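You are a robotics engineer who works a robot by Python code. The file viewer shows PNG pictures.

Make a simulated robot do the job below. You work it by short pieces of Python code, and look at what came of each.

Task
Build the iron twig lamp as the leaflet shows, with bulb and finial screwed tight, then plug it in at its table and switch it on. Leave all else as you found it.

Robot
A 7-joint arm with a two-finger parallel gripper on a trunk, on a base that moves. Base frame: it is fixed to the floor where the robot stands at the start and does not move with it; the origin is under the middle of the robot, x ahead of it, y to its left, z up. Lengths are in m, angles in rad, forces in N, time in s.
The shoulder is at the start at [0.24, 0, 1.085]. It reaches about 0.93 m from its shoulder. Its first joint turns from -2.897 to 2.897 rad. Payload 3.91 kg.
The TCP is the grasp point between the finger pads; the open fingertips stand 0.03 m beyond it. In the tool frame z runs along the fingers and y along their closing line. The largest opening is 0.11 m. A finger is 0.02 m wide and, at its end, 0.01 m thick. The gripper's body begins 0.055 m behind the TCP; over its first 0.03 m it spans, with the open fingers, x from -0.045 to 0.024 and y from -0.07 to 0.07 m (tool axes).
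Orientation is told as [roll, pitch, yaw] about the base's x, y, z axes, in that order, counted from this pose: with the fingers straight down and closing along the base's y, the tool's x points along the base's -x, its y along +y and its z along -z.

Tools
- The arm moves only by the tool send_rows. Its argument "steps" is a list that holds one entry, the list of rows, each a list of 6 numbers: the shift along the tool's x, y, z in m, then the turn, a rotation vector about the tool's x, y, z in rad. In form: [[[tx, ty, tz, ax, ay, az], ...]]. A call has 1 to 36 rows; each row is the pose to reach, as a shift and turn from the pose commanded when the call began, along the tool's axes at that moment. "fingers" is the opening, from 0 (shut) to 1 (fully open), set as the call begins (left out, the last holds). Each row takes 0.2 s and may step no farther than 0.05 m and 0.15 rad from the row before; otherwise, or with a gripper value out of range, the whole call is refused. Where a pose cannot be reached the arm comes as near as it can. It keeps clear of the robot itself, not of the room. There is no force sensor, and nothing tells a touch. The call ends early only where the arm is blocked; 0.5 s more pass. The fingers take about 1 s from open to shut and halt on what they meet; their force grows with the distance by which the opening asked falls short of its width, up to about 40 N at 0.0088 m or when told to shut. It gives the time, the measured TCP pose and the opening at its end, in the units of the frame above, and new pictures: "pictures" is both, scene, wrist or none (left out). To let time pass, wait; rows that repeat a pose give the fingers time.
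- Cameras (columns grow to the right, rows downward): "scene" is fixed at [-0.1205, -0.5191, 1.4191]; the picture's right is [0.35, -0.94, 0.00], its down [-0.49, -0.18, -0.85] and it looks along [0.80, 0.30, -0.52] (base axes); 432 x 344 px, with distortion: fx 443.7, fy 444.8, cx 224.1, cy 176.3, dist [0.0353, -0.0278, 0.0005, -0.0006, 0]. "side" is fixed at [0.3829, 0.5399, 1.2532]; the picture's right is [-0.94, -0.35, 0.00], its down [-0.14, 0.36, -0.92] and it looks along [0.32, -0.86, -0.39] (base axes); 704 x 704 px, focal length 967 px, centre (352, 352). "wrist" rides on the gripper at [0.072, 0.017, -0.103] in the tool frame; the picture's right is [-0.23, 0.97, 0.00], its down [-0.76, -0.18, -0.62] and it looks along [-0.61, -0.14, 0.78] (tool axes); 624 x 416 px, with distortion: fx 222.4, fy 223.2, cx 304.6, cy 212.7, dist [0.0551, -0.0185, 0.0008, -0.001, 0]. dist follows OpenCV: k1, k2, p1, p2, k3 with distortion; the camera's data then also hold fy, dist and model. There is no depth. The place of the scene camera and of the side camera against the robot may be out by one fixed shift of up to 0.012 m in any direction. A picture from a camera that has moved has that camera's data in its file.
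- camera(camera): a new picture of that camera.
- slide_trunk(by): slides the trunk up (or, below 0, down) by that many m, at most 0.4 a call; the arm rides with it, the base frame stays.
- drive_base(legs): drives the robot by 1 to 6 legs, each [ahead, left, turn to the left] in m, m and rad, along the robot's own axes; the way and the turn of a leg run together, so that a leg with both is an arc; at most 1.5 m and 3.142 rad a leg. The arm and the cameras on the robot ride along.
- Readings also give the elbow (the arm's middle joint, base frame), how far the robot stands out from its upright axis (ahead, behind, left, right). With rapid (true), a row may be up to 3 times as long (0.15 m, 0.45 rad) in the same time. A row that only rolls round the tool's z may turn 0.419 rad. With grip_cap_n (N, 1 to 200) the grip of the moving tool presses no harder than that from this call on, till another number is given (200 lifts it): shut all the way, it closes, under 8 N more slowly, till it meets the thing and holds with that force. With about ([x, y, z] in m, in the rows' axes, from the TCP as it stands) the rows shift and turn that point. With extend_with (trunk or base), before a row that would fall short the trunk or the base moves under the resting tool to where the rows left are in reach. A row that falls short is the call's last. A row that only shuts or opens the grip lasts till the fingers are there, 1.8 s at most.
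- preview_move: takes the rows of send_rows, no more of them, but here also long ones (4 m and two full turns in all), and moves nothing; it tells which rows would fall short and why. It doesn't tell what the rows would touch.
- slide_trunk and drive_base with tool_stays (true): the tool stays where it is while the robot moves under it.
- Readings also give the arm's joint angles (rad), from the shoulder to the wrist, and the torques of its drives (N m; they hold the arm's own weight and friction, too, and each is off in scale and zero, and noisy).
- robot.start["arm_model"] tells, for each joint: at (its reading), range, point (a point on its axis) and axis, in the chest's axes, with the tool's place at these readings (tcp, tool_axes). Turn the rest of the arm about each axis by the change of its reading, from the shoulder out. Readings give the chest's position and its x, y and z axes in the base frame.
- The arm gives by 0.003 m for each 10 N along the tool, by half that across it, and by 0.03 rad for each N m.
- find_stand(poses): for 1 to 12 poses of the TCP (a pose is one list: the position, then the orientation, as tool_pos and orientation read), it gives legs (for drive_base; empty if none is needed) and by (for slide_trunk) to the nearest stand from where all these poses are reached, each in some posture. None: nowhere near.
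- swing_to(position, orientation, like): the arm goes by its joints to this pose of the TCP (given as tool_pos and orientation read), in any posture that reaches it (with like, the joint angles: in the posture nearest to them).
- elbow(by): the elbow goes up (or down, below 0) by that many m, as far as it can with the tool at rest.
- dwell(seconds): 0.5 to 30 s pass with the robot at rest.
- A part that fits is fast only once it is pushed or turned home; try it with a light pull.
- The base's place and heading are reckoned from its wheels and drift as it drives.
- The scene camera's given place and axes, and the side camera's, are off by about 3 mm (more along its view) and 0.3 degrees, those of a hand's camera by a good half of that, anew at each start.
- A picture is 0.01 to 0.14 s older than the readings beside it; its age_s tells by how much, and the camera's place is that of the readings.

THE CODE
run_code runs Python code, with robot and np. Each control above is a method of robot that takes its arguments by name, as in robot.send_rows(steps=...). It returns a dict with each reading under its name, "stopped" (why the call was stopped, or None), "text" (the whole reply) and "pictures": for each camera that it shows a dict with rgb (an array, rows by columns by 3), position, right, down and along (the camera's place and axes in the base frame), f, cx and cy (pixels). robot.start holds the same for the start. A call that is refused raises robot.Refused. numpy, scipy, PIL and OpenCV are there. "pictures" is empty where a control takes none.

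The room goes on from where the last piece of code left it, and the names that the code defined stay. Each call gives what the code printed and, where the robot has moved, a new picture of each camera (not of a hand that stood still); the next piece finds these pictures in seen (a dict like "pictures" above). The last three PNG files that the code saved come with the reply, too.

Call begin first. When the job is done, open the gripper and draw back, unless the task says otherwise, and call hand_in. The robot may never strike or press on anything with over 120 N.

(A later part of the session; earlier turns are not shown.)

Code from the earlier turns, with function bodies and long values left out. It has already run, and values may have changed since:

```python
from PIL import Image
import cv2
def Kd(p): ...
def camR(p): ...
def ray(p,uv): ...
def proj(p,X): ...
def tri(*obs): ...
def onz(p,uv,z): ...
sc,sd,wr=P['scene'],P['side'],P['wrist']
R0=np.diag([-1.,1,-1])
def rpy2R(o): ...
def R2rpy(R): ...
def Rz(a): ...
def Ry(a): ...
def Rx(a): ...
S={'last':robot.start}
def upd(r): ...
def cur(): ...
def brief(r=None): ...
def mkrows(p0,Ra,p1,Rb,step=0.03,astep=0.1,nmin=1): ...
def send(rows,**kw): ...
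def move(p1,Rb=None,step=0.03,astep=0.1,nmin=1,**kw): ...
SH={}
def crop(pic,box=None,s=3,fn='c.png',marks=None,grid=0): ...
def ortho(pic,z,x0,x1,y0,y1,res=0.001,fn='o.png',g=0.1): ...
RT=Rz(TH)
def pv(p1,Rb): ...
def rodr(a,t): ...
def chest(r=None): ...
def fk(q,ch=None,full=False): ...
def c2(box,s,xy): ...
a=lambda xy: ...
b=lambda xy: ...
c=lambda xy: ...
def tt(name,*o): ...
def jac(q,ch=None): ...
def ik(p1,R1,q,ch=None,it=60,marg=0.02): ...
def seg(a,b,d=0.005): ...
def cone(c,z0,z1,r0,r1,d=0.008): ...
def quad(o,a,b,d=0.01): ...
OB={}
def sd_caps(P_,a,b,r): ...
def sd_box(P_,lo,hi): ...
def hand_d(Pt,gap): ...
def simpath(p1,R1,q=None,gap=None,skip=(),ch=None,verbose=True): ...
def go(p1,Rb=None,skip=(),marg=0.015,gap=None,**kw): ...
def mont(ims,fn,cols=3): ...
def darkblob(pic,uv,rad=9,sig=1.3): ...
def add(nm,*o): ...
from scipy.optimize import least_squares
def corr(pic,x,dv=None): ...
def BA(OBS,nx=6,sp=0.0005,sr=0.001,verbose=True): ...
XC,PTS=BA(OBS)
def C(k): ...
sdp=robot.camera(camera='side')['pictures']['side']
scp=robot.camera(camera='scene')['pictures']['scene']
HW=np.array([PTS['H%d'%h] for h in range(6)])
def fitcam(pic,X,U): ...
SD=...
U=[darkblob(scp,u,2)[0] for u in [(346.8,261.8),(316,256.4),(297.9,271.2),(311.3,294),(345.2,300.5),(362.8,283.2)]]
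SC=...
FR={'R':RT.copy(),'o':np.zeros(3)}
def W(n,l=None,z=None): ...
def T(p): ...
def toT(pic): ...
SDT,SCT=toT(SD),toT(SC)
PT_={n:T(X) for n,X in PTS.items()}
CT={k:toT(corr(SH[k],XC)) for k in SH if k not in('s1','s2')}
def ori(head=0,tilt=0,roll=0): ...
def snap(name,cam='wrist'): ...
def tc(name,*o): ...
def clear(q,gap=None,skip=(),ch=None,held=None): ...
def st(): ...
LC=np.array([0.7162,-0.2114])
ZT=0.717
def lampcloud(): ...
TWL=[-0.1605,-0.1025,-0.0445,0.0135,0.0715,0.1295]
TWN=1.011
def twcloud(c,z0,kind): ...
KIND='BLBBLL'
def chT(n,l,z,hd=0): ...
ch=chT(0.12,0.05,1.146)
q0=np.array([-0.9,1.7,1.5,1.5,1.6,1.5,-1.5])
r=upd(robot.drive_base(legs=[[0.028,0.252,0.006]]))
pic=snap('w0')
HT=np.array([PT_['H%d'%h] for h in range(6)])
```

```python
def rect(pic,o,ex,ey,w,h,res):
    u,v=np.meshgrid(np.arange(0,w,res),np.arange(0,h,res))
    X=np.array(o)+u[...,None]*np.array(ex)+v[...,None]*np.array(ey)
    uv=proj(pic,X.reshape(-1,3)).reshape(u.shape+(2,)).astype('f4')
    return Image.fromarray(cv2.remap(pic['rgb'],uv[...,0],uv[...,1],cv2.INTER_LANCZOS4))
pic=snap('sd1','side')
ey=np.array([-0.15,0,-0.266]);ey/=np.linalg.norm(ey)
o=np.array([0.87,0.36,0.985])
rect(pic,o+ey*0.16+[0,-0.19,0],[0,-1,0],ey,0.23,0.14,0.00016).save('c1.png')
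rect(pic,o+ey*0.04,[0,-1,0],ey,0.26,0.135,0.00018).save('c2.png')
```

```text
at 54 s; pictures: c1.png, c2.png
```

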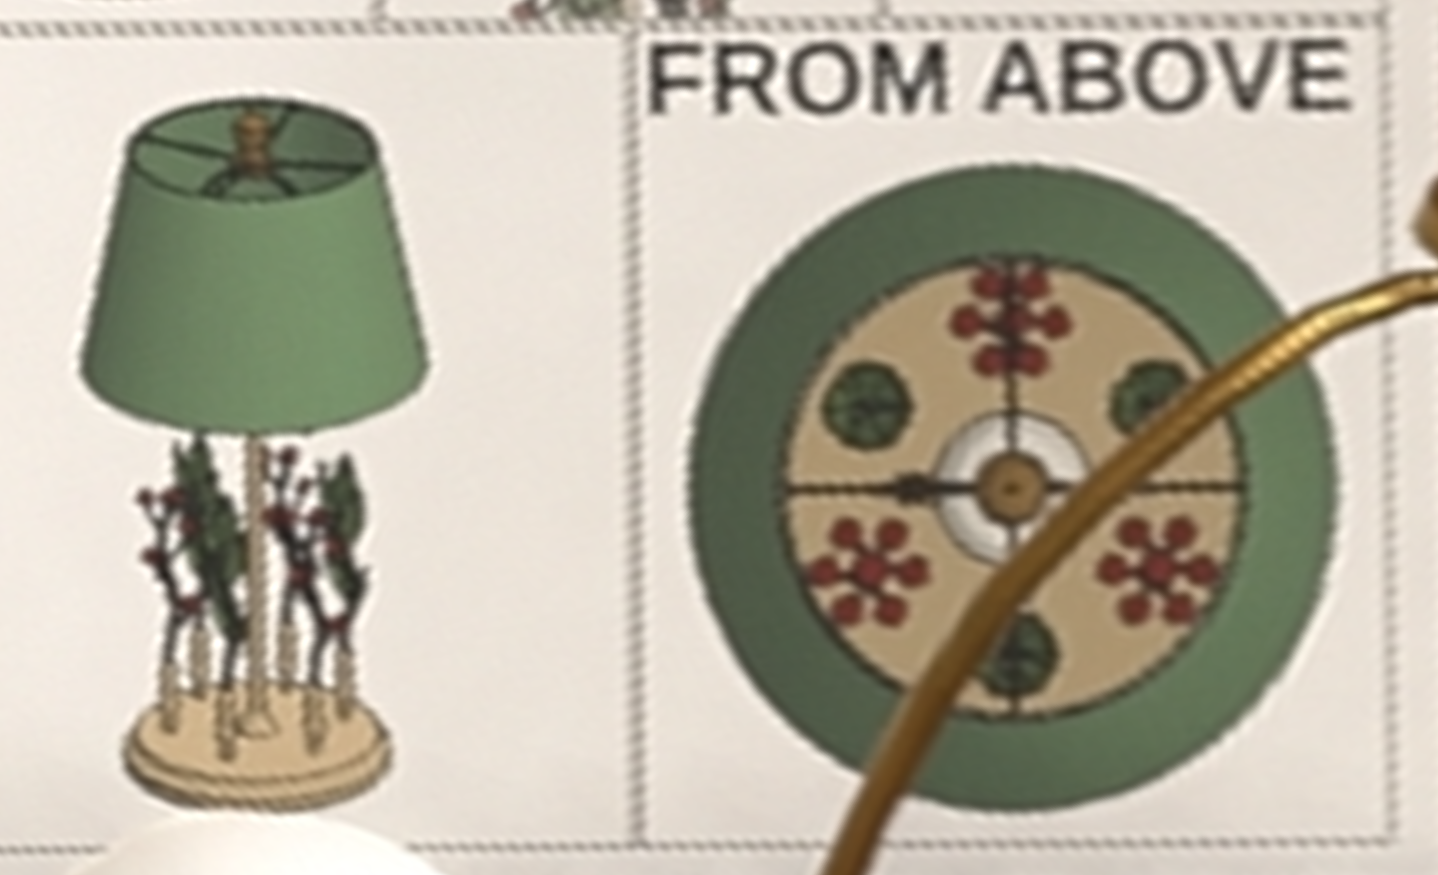

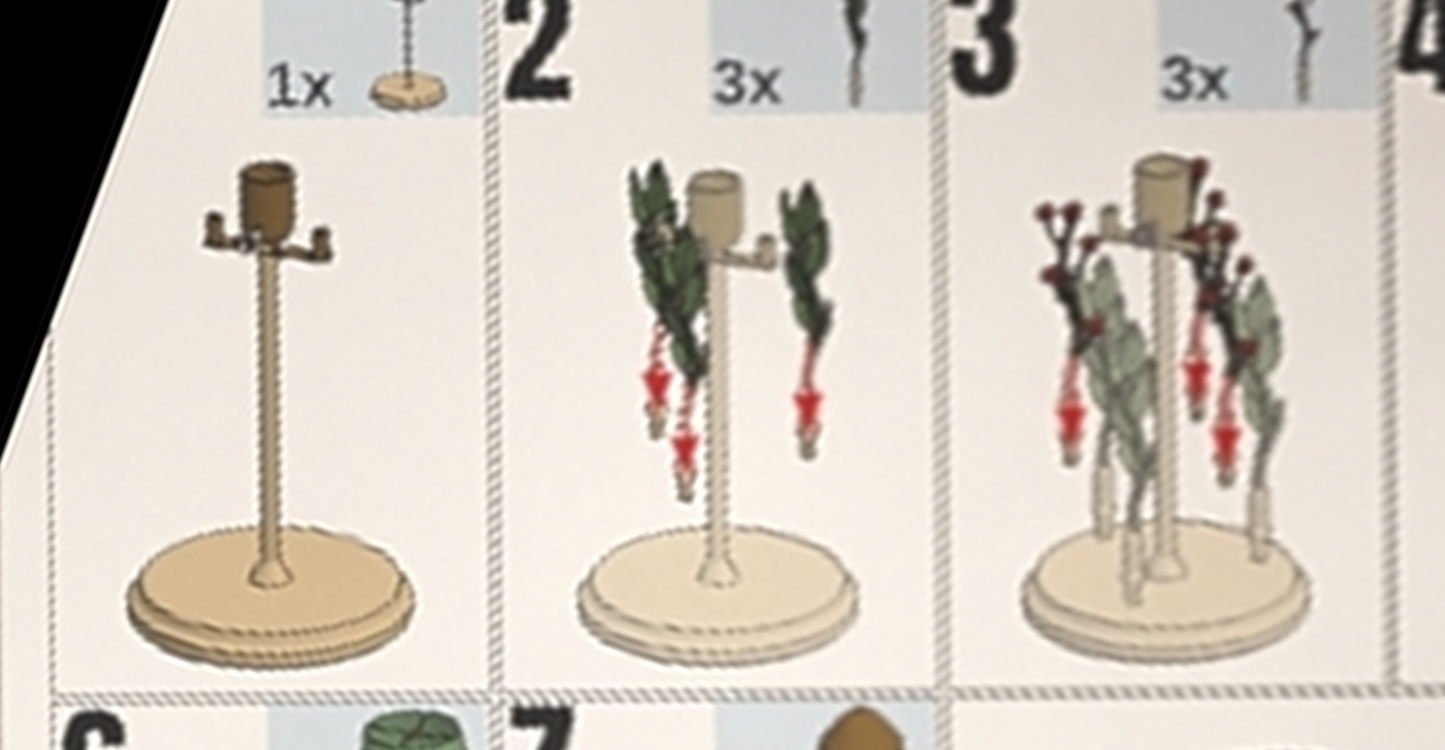

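```python
G=0.1101
def grip(gap,cap=None,n=1):
    kw={} if cap is None else {'grip_cap_n':cap}
    return send([[0.]*6]*n,fingers=float(np.clip(gap/G,0,1)),**kw)
RP=ori(-90,35)
go(W(0.96,0.10,1.12),ori(-90,25),fingers=0.06/G); st()
go(W(TWN,TWL[5],0.99),RP); st()
pic=snap('a0')
crop(pic,(150,0,500,260),4,grid=25,marks=proj(pic,seg((TWN,TWL[5],0.7425),(TWN,TWL[5],0.93),0.02)))
```

```text
T [0.9597 0.1008 1.1202] z [ 0.0027 -0.425  -0.9052] x [-0.008   0.9051 -0.425 ] gap 0.0601 t 56.9
   q [-0.827, 1.7, 1.356, 1.215, 1.122, 1.627, -2.046] tq [-0.27, 19.53, -8.29, 0.31, -0.36, -0.34, -0.06] elbT [0.626  0.2914 1.2168] [-0.676, 0.006]
T [1.0118 0.1298 0.9902] z [ 0.0009 -0.5704 -0.8214] x [ 0.0059  0.8213 -0.5704] gap 0.0601 t 58.5
   q [-0.721, 1.485, 1.407, 0.881, 1.14, 1.546, -1.728] tq [-0.17, 22.13, -6.87, 1.82, -0.57, -0.22, -0.09] elbT [0.6518 0.2639 1.1381] [-0.676, 0.006]
at 59 s; pictures: scene, wrist, side, c.png
```

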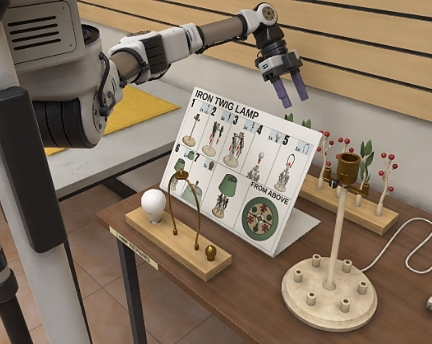

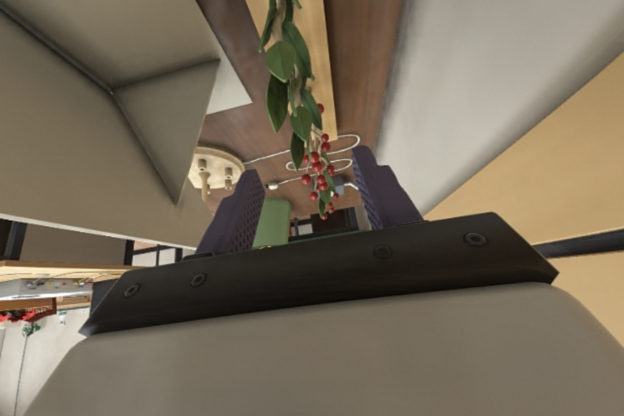

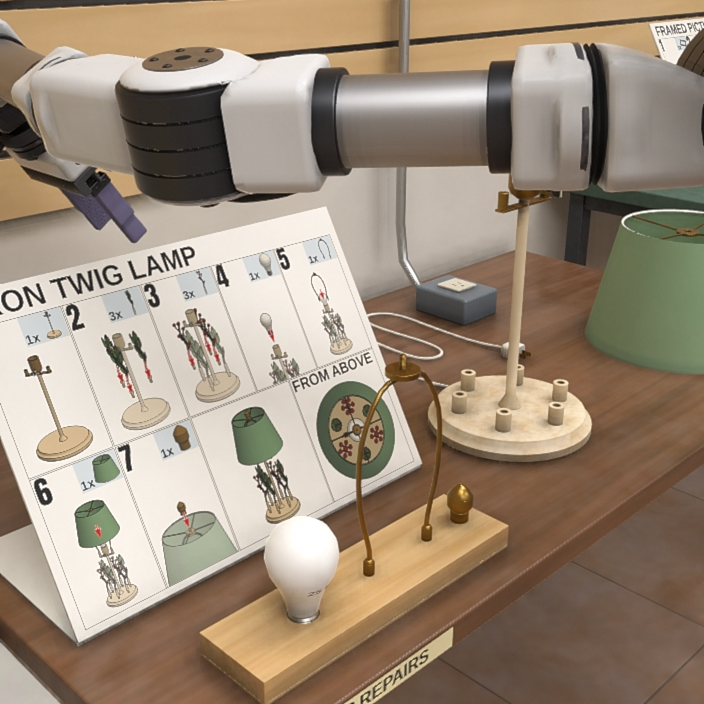

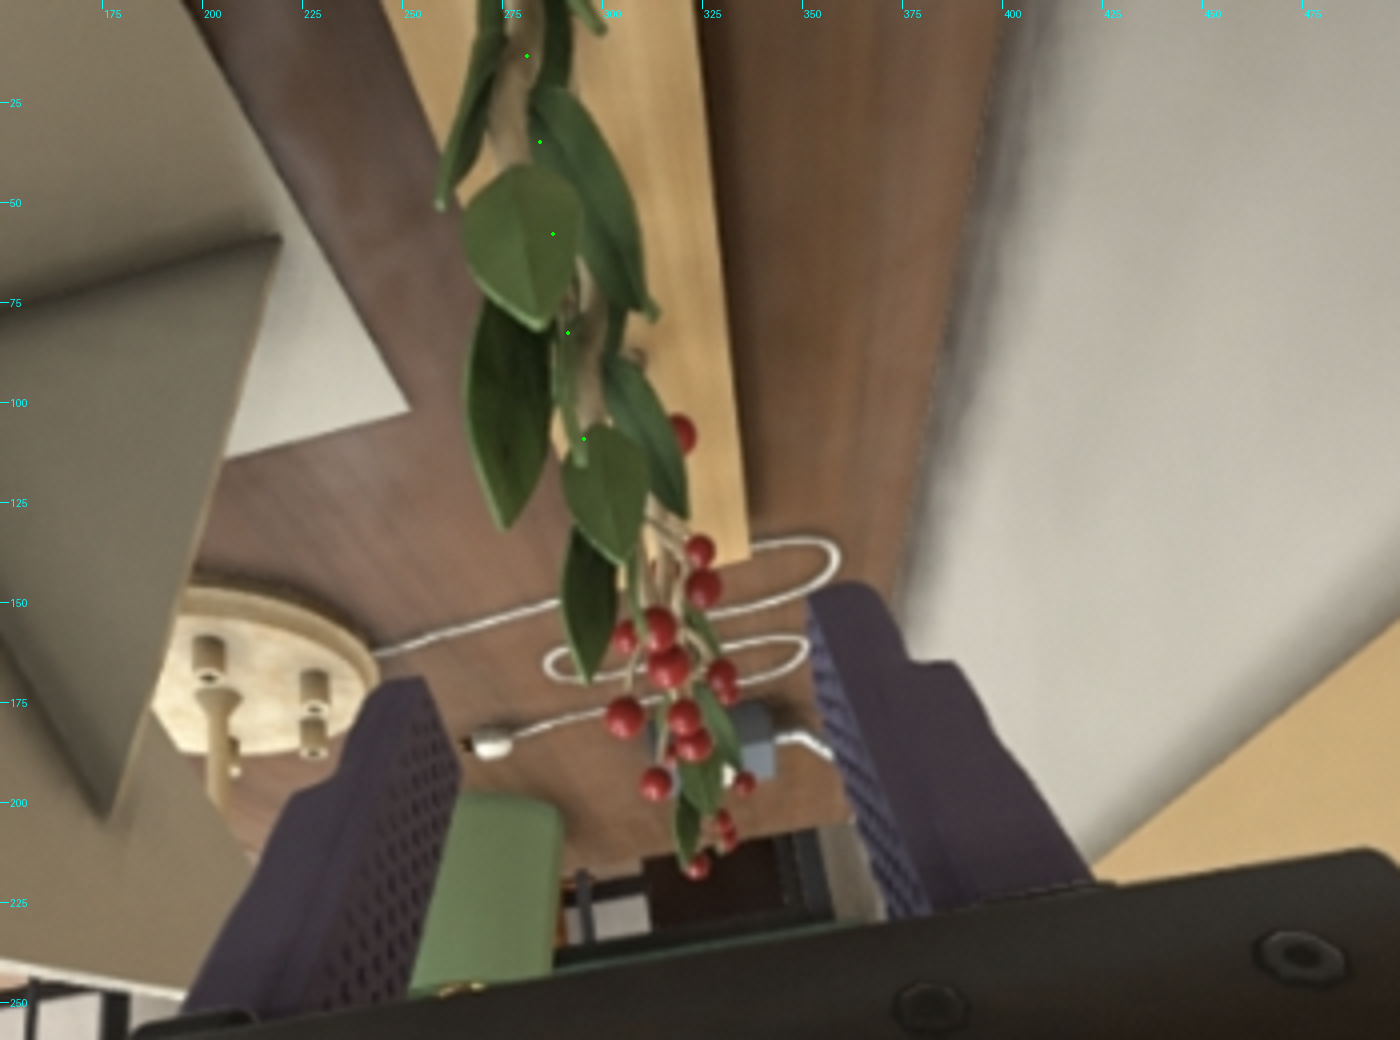

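```python
print(simpath(W(TWN,TWL[5],0.89),RP,skip=['tw6']))
go(W(TWN,TWL[5],0.94),RP,skip=['tw6'],marg=0.008)
go(W(TWN,TWL[5],0.89),RP,skip=['tw6'],marg=0.008,step=0.015); st()
pic=snap('a1')
crop(pic,(150,0,500,260),4,grid=25,marks=proj(pic,seg((TWN,TWL[5],0.7425),(TWN,TWL[5],0.93),0.02)))
```

```text
ok [-0.7   1.36  1.46  0.82  1.19  1.45 -1.63] {'finger': (0.021, 'tw5'), 'body': (0.05, 'tw5'), 'wrist': (0.069, 'wall'), 'fore': (0.026, 'leaflet')}
(array([-0.6972,  1.3564,  1.4597,  0.8175,  1.1913,  1.4499, -1.6277]), True, {'finger': (0.021, 'tw5'), 'body': (0.05, 'tw5'), 'cam': (0.083, 'wall'), 'wrist': (0.069, 'wall'), 'upper': (0.134, 'harp'), 'elbow': (0.118, 'harp'), 'fore': (0.026, 'leaflet')})
T [1.0093 0.1285 0.8897] z [ 0.0012 -0.5753 -0.8179] x [-0.0031  0.8179 -0.5753] gap 0.0601 t 60.7
   q [-0.71, 1.354, 1.466, 0.843, 1.189, 1.442, -1.641] tq [-0.16, 21.58, -6.93, 2.19, -0.58, -0.12, -0.08] elbT [0.6461 0.2601 1.0896] [-0.676, 0.006]
at 61 s; pictures: scene, wrist, side, c.png
```

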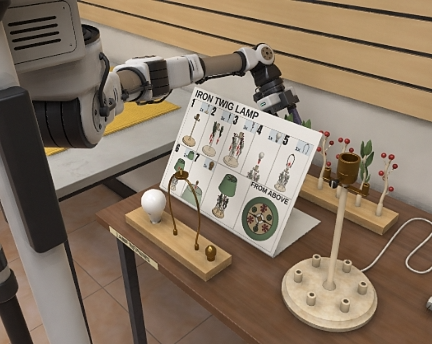

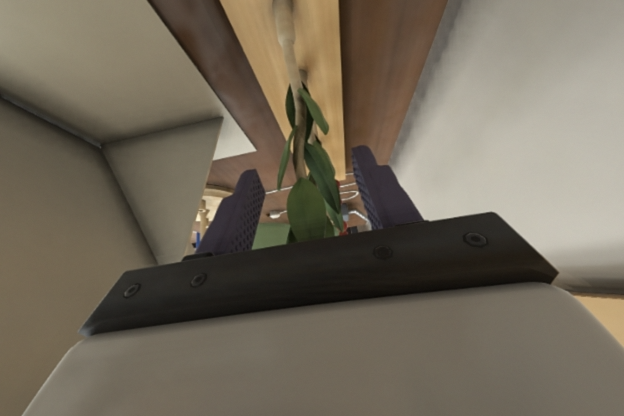

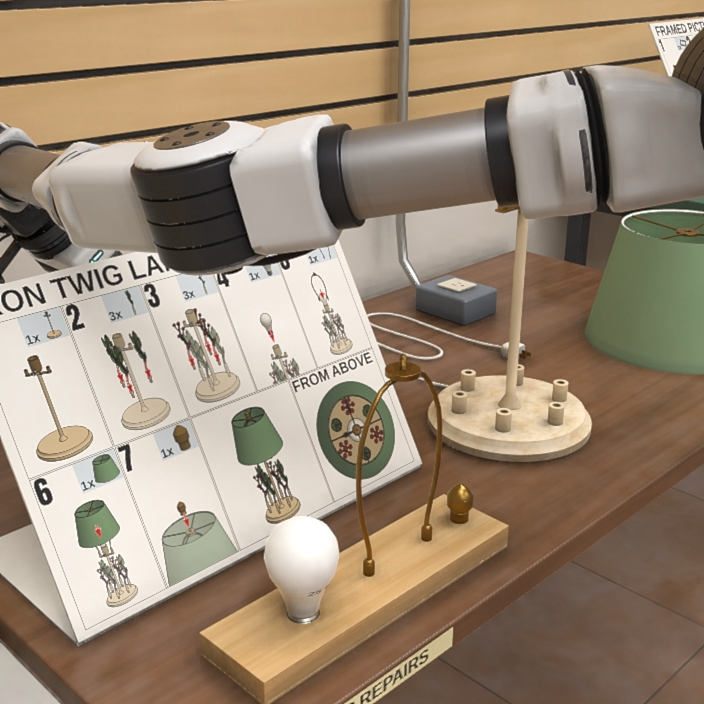

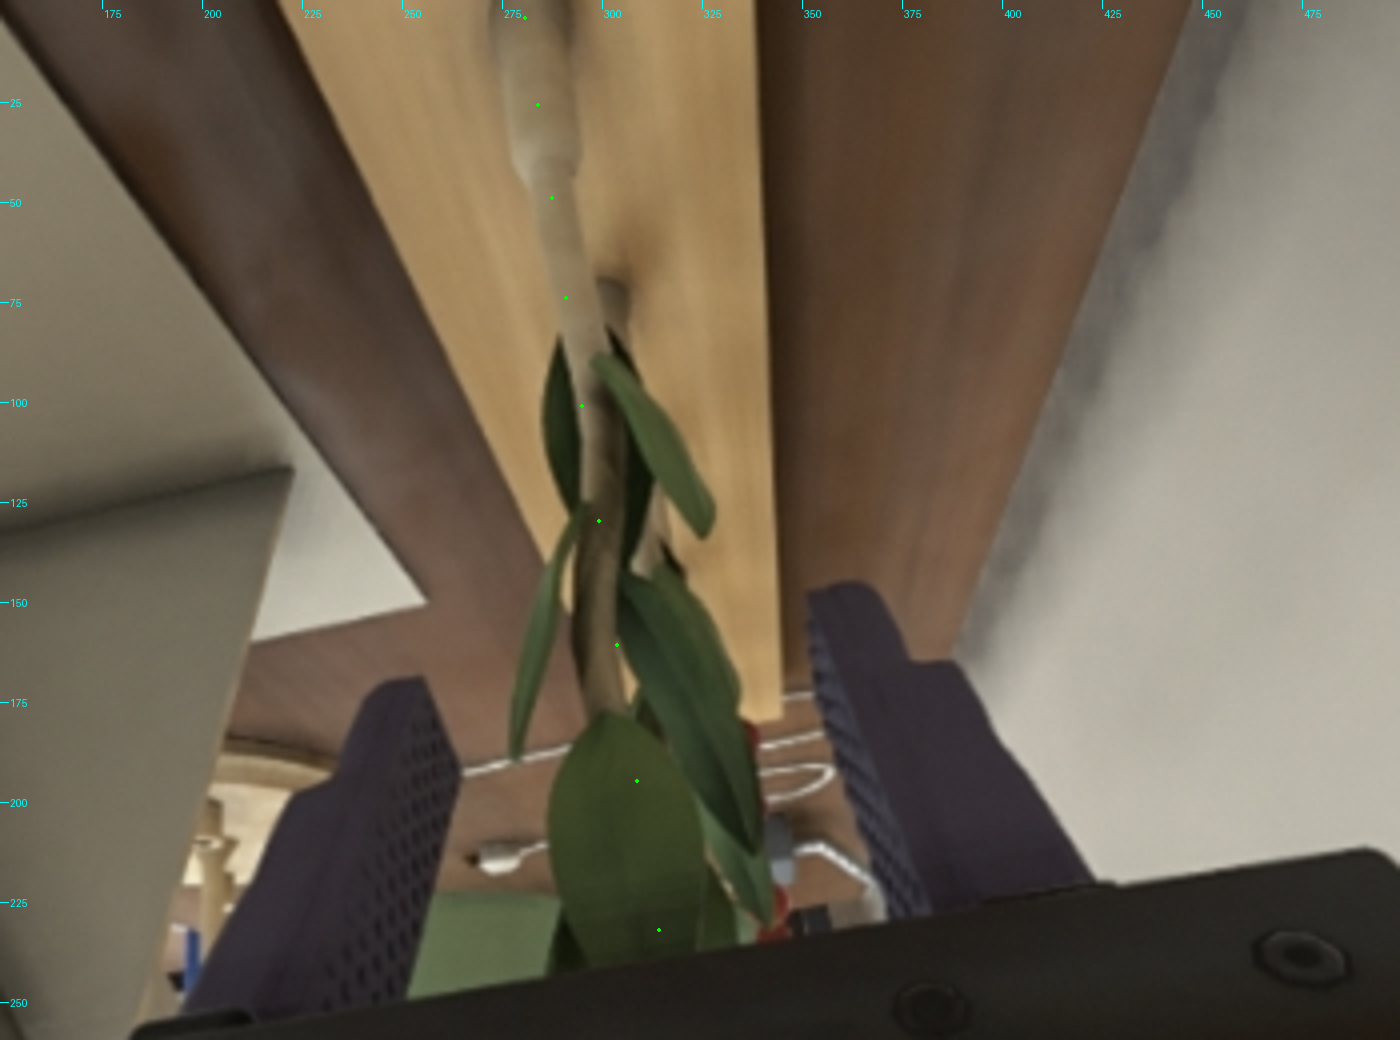

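```python
ims=[]
for g in [0.045,0.038,0.032,0.026]:
    r=grip(g,cap=4);print(g,r['finger_gap'],r['time']);pic=snap('g%d'%(g*1000));ims.append(crop(pic,(230,0,400,250),2.6,None))
mont(ims,'m.png',4)
```

```text
0.045 0.045 62.1
0.038 0.0389 62.7
0.032 0.0322 63.3
0.026 0.0314 64.2
at 64 s; pictures: scene, wrist, side, m.png
```

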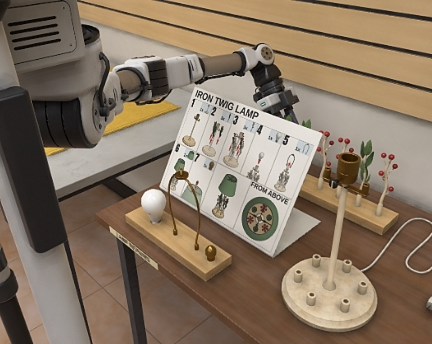

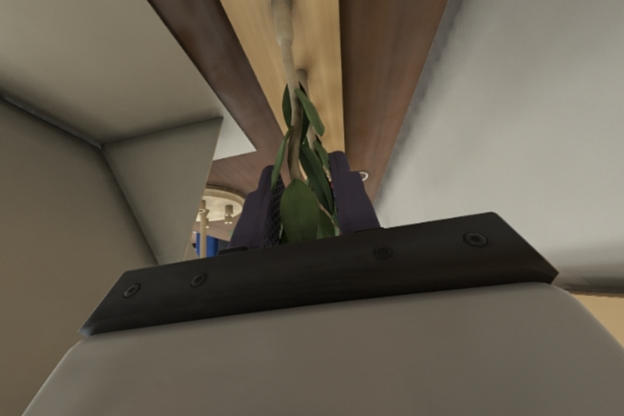

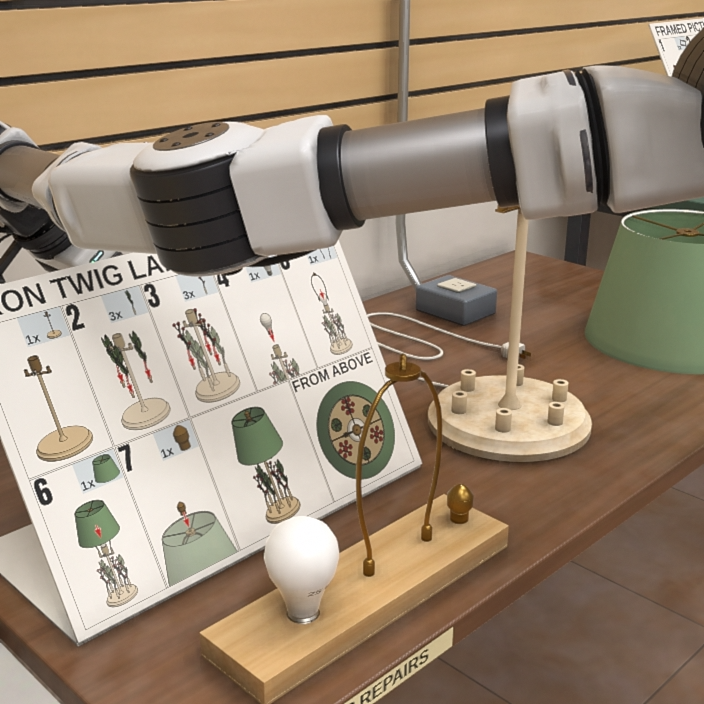

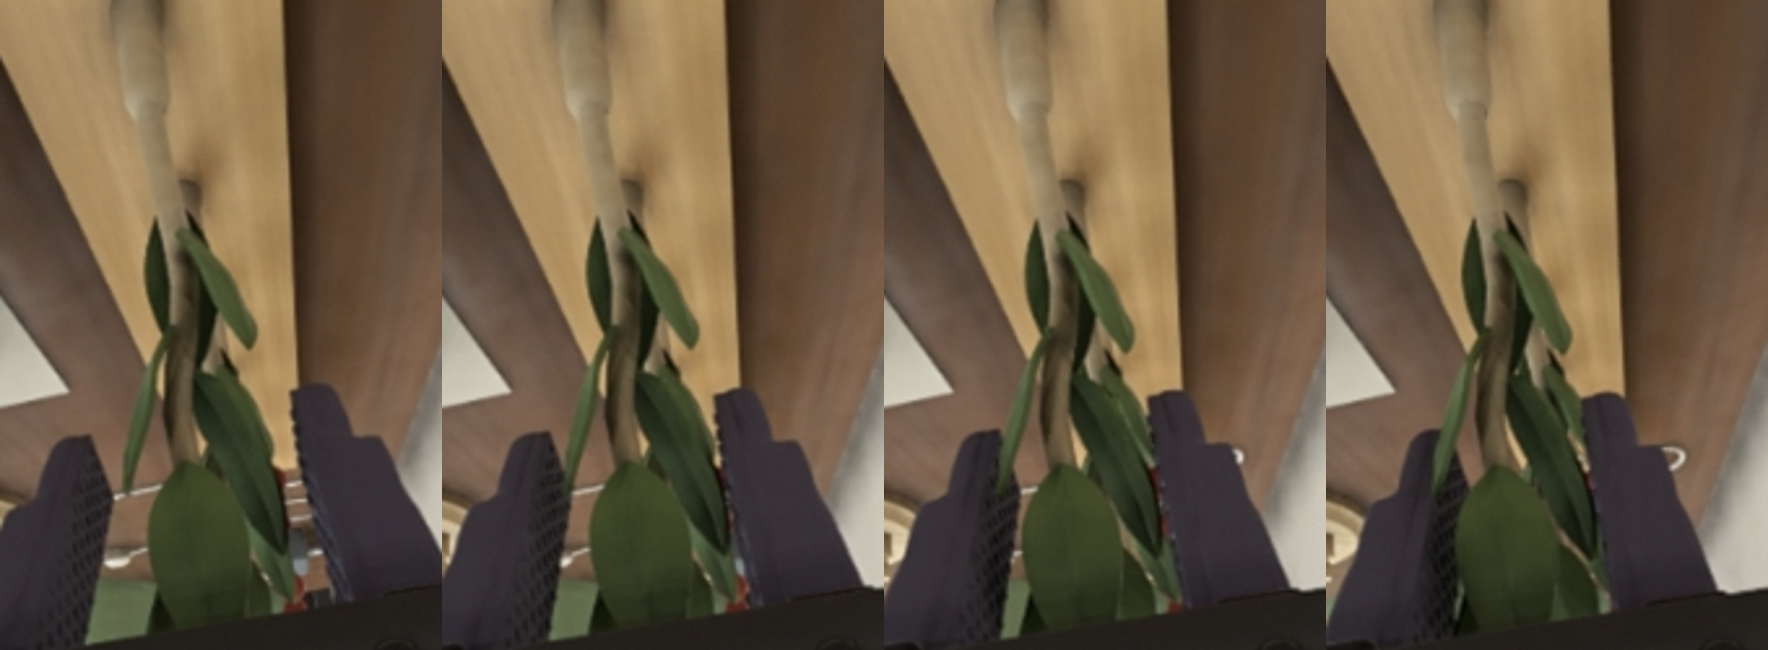

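```python
def nudge(d,**kw):
    """shift the commanded pose by d (table axes)"""
    p,R=cur(); v=R.T@(FR['R']@np.array(d,float))
    n=max(1,int(np.ceil(np.linalg.norm(v)/kw.pop('step',0.02)-1e-9)))
    return send([list(map(float,np.r_[v*(i+1)/n,0,0,0])) for i in range(n)],**kw)
ims=[crop(CT['g45'],(230,0,400,250),2.6,None)]
r=nudge([0.003,0,0]);st();pic=snap('g1');ims.append(crop(pic,(230,0,400,250),2.6,None))
r=grip(0.0,cap=4);st();pic=snap('g2');ims.append(crop(pic,(230,0,400,250),2.6,None))
mont(ims,'m.png',4)
```

```text
T [1.0113 0.1282 0.89  ] z [-0.0018 -0.5729 -0.8196] x [-0.0031  0.8196 -0.5729] gap 0.0312 t 64.8
   q [-0.696, 1.358, 1.464, 0.819, 1.187, 1.447, -1.634] tq [-0.1, 22.13, -6.58, 1.96, -0.51, -0.26, -0.02] elbT [0.6503 0.2532 1.0896] [-0.676, 0.006]
T [1.0115 0.1281 0.89  ] z [-0.002  -0.5729 -0.8196] x [-0.0015  0.8196 -0.5729] gap 0.0312 t 65.2
   q [-0.698, 1.358, 1.464, 0.822, 1.189, 1.445, -1.634] tq [-0.19, 21.69, -6.74, 1.97, -0.57, -0.14, -0.03] elbT [0.6503 0.2532 1.0896] [-0.676, 0.006]
at 65 s; pictures: scene, wrist, side, m.png
```

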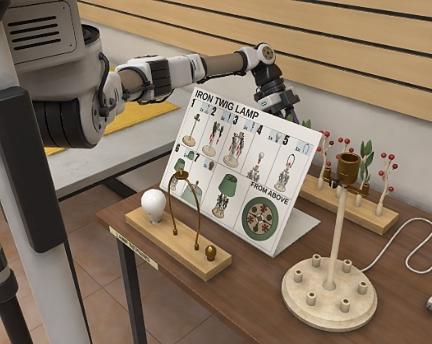

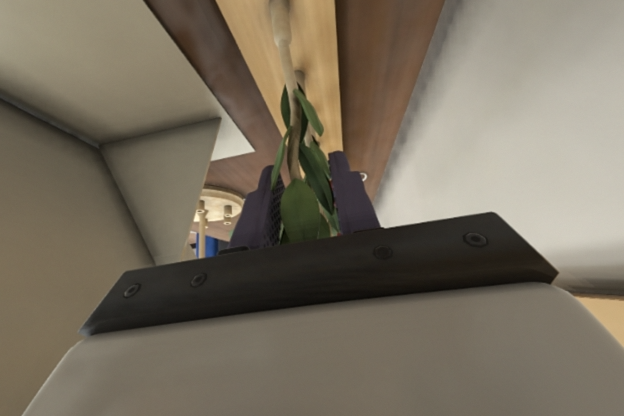

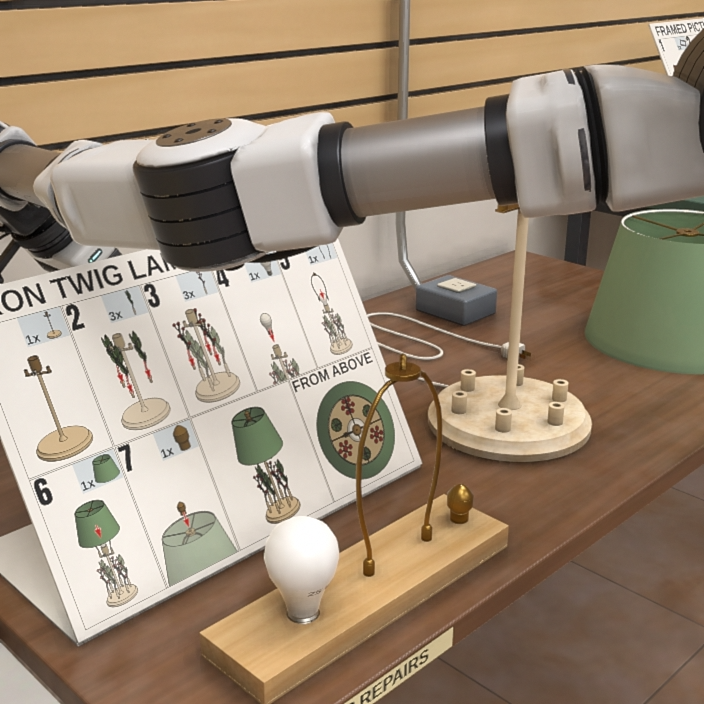

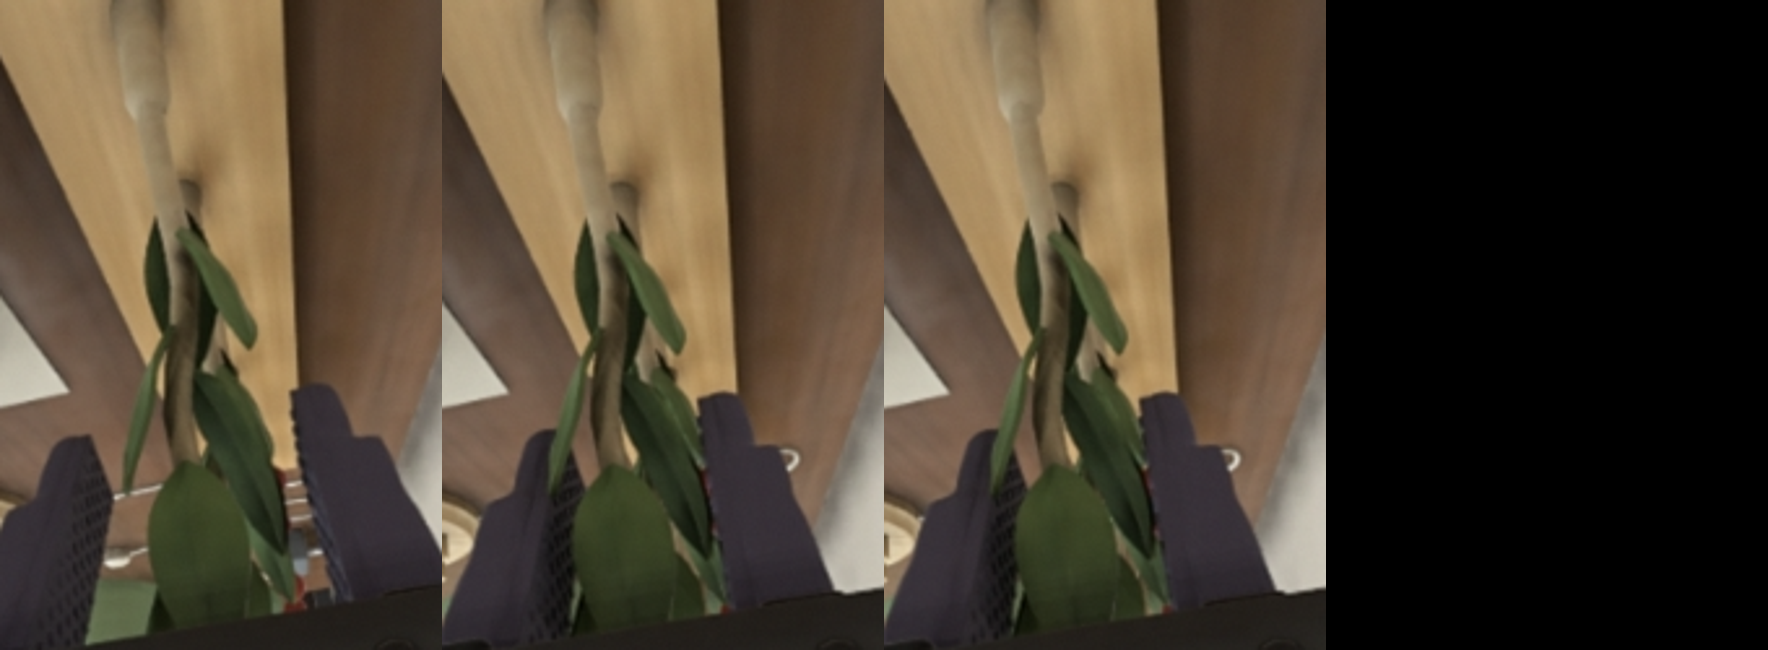

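```python
ims=[]
for f in [10,20,35]:
    r=grip(0.0,cap=f,n=3);print(f,r['finger_gap']);pic=snap('f%d'%f);ims.append(crop(pic,(230,0,400,250),2.6,None))
mont(ims,'m.png',4);st()
```

```text
10 0.0306
20 0.0303
35 0.0296
T [1.0125 0.1271 0.8898] z [ 0.0003 -0.577  -0.8168] x [-0.0047  0.8168 -0.577 ] gap 0.0296 t 67.3
   q [-0.695, 1.358, 1.463, 0.817, 1.185, 1.447, -1.632] tq [-0.88, 21.29, -6.64, 1.3, -0.43, 0.13, -0.02] elbT [0.6494 0.2566 1.0899] [-0.676, 0.006]
at 67 s; pictures: scene, wrist, side, m.png
```

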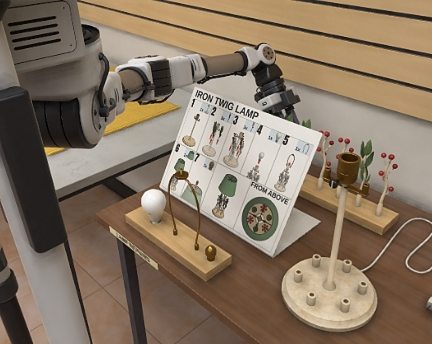

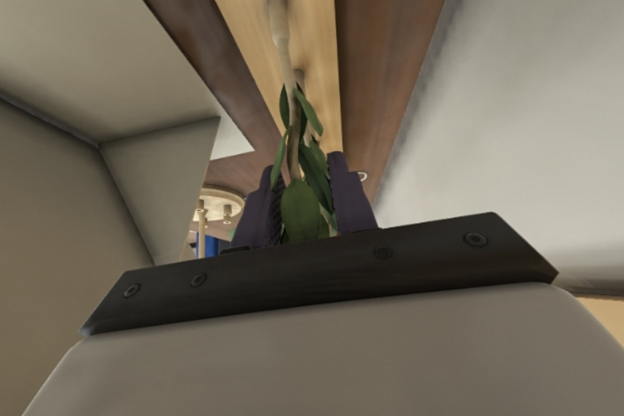

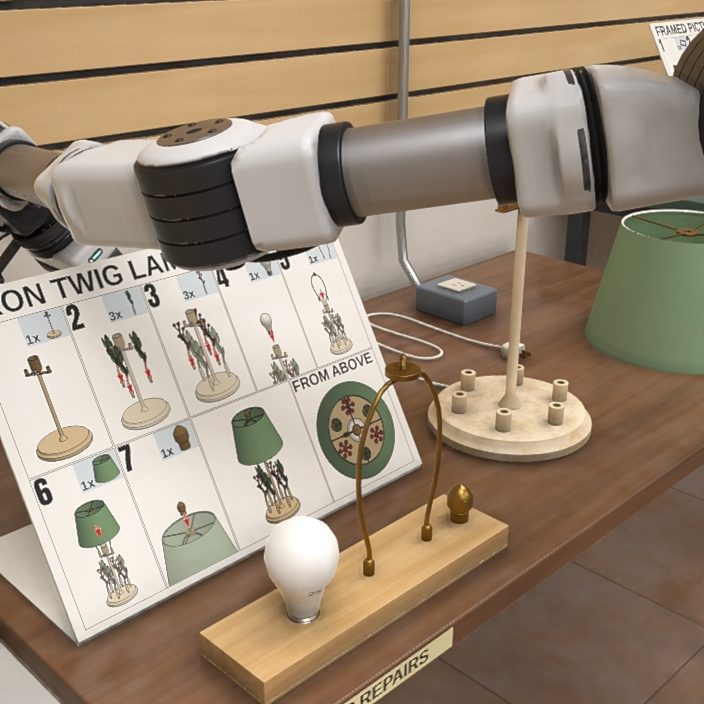

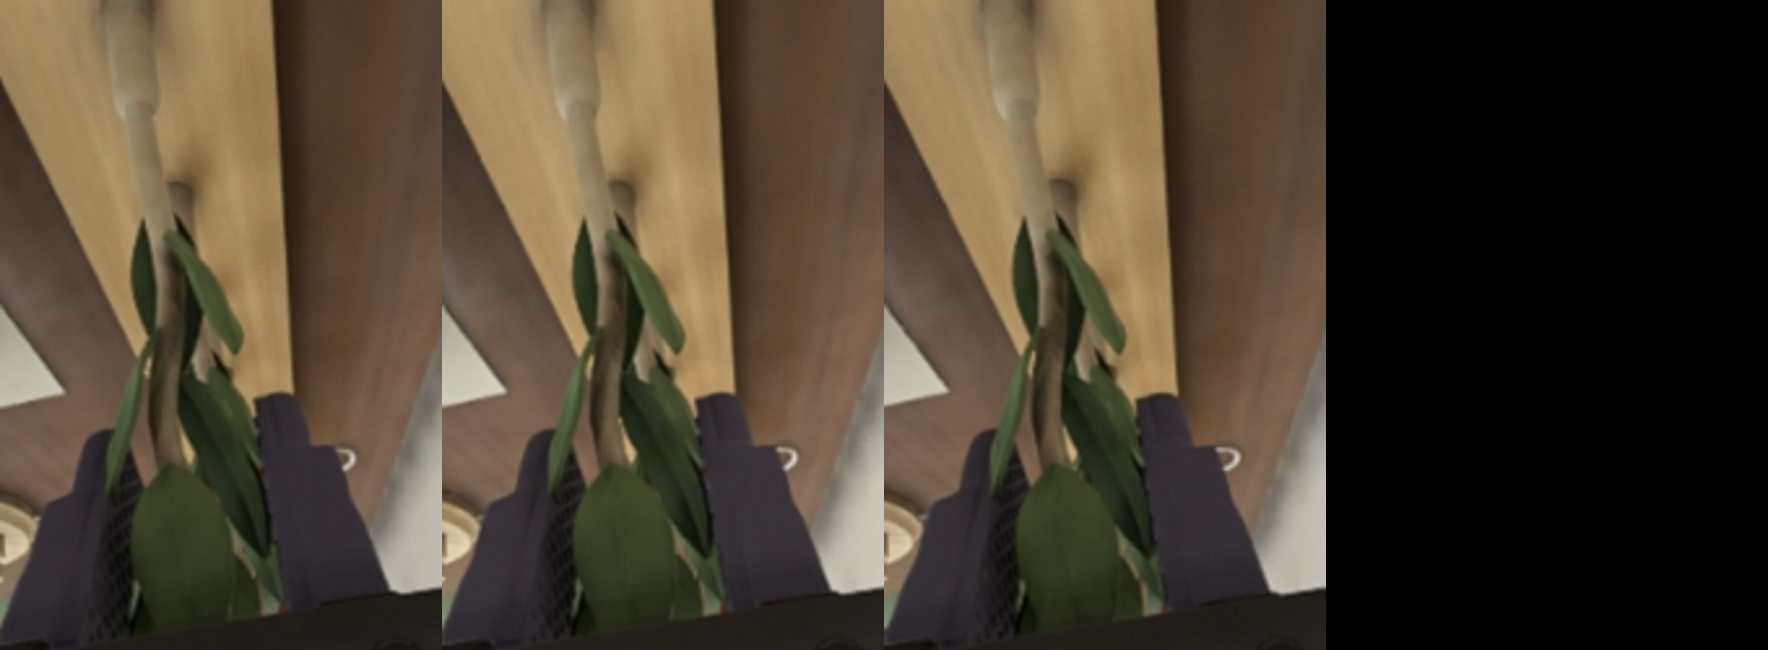

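```python
ims=[]
grip(0,cap=20)
for dz in [0.008,0.008,0.01,0.015]:
    r=nudge([0,0,dz],step=0.005);print(T(r['tool_pos']),r['finger_gap'],r['joint torques']);pic=snap('x');ims.append(crop(pic,(230,0,400,250),2.6,None))
mont(ims,'m.png',4);st()
```

```text
[1.0112 0.1264 0.8988] 0.0297 [-0.69, 22.83, -6.57, 1.47, -0.38, -0.04, -0.05]
[1.0122 0.1269 0.9067] 0.0296 [-0.73, 22.61, -7.16, 1.46, -0.34, -0.01, 0.04]
[1.0121 0.1277 0.9159] 0.0099 [-0.17, 21.73, -6.93, 1.91, -0.64, -0.11, -0.07]
[1.0134 0.1267 0.9318] 0.0 [0.66, 22.22, -7.32, 1.72, -0.74, -0.03, 0.03]
T [1.0134 0.1267 0.9318] z [ 0.0033 -0.5745 -0.8185] x [-0.0047  0.8185 -0.5745] gap 0.0 t 72.2
   q [-0.71, 1.412, 1.445, 0.86, 1.166, 1.48, -1.684] tq [0.66, 22.22, -7.32, 1.72, -0.74, -0.03, 0.03] elbT [0.6497 0.2592 1.1118] [-0.676, 0.006]
at 72 s; pictures: scene, wrist, side, m.png
```

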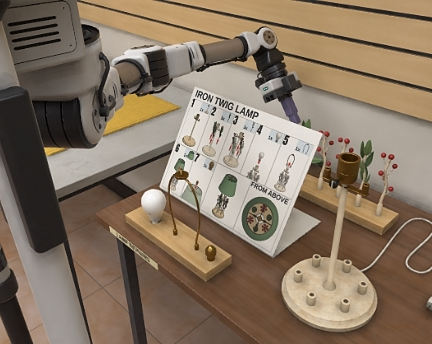

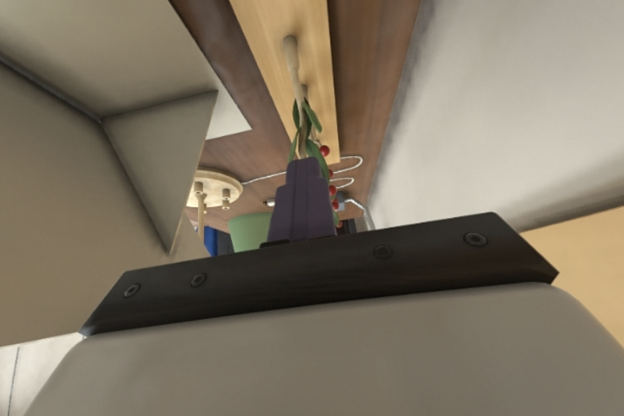

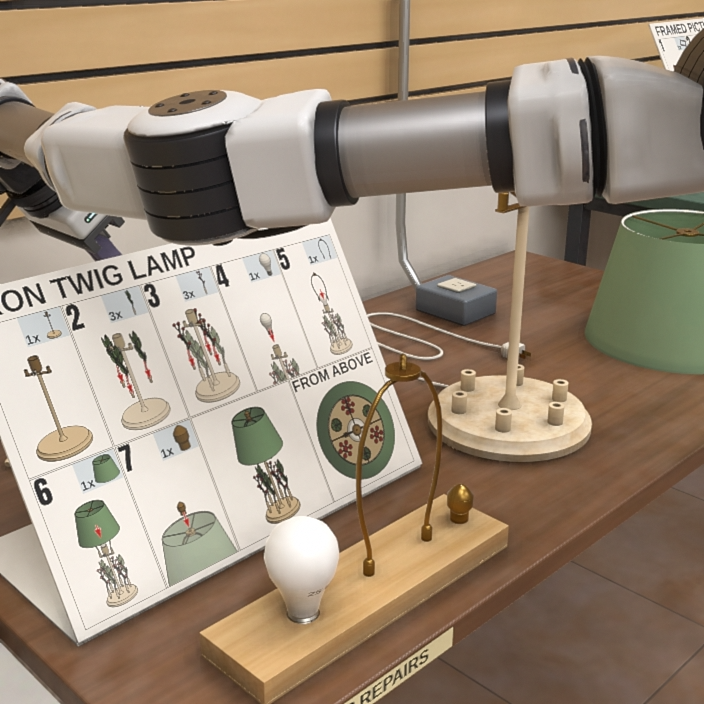

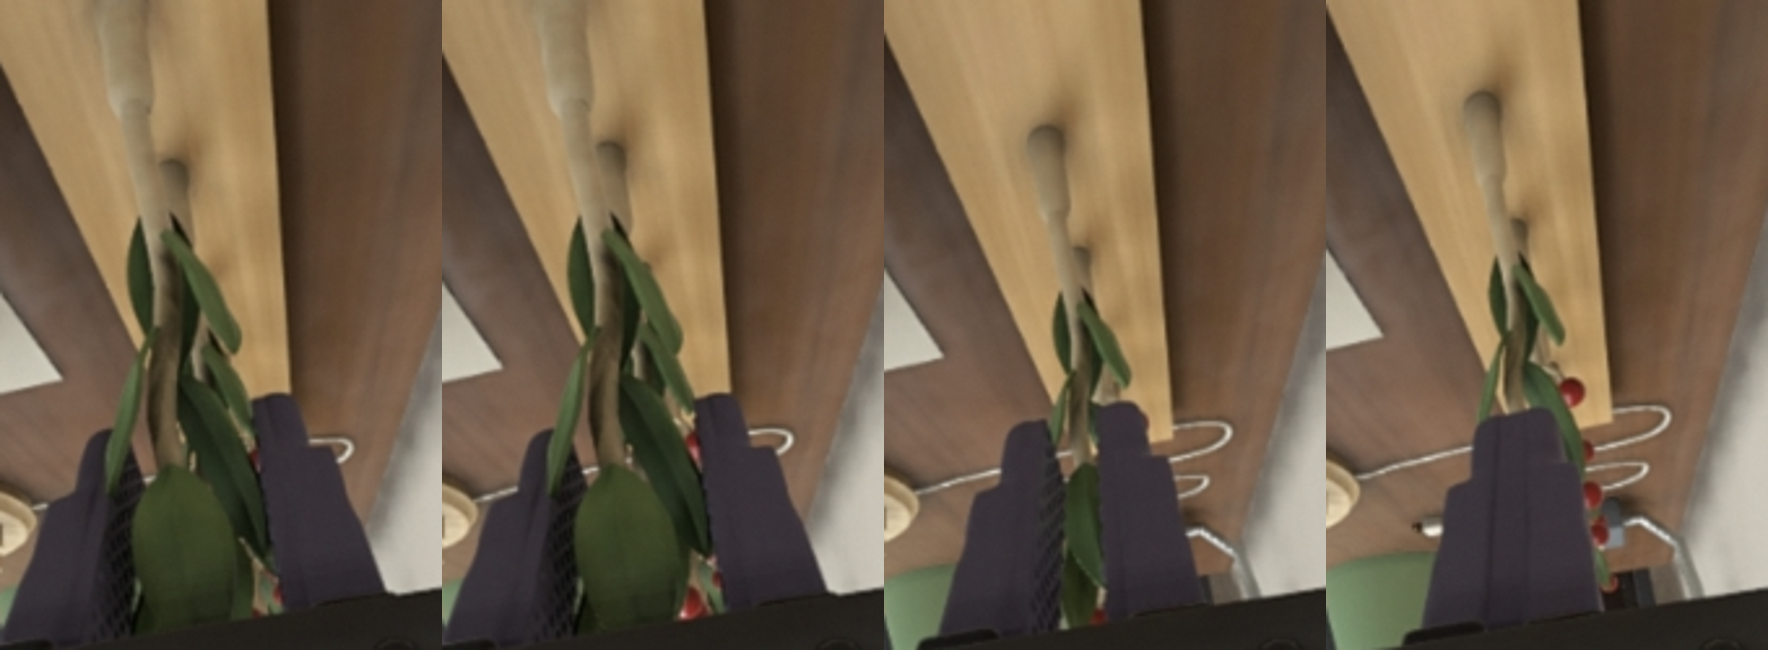

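```python
OB.pop('tw6')
go(W(0.99,0.14,1.03),ori(-90,10)); 
go(W(0.96,0.12,1.08),ori(0,15,-180),fingers=1.0); st()
pic=snap('lost');crop(pic,(0,0,624,280),2.5,grid=50)
```

```text
Traceback (most recent call last):
  File "code33", line 3, in <module>
    go(W(0.99,0.14,1.03),ori(-90,10));
    ~~^^^^^^^^^^^^^^^^^^^^^^^^^^^^^^^
  File "code18", line 7, in go
    if bad: raise Exception('clearance %s'%bad)
            ^^^^^^^^^^^^^^^^^^^^^^^^^^^^^^^^^^^
Exception: clearance {'finger': (0.01, 'tw5')}
at 72 s; pictures: none, as the robot has not moved
```

```python
go(W(1.01,0.15,1.0),marg=0.005)
go(W(0.98,0.14,1.05),ori(-90,10)); 
go(W(0.96,0.12,1.08),ori(0,15,-180),fingers=1.0); st()
pic=snap('lost');crop(pic,(0,0,624,280),2.5,grid=50)
```

```text
T [0.9595 0.1178 1.0806] z [ 0.2609 -0.004  -0.9654] x [ 0.9653 -0.0073  0.2609] gap 0.11 t 77.5
   q [-0.906, 1.761, 1.463, 1.545, 1.541, 1.47, -0.651] tq [-0.19, 17.3, -9.53, -1.21, 0.11, -0.33, -0.07] elbT [0.603  0.3111 1.2323] [-0.676, 0.006]
at 77 s; pictures: scene, wrist, side, c.png
```

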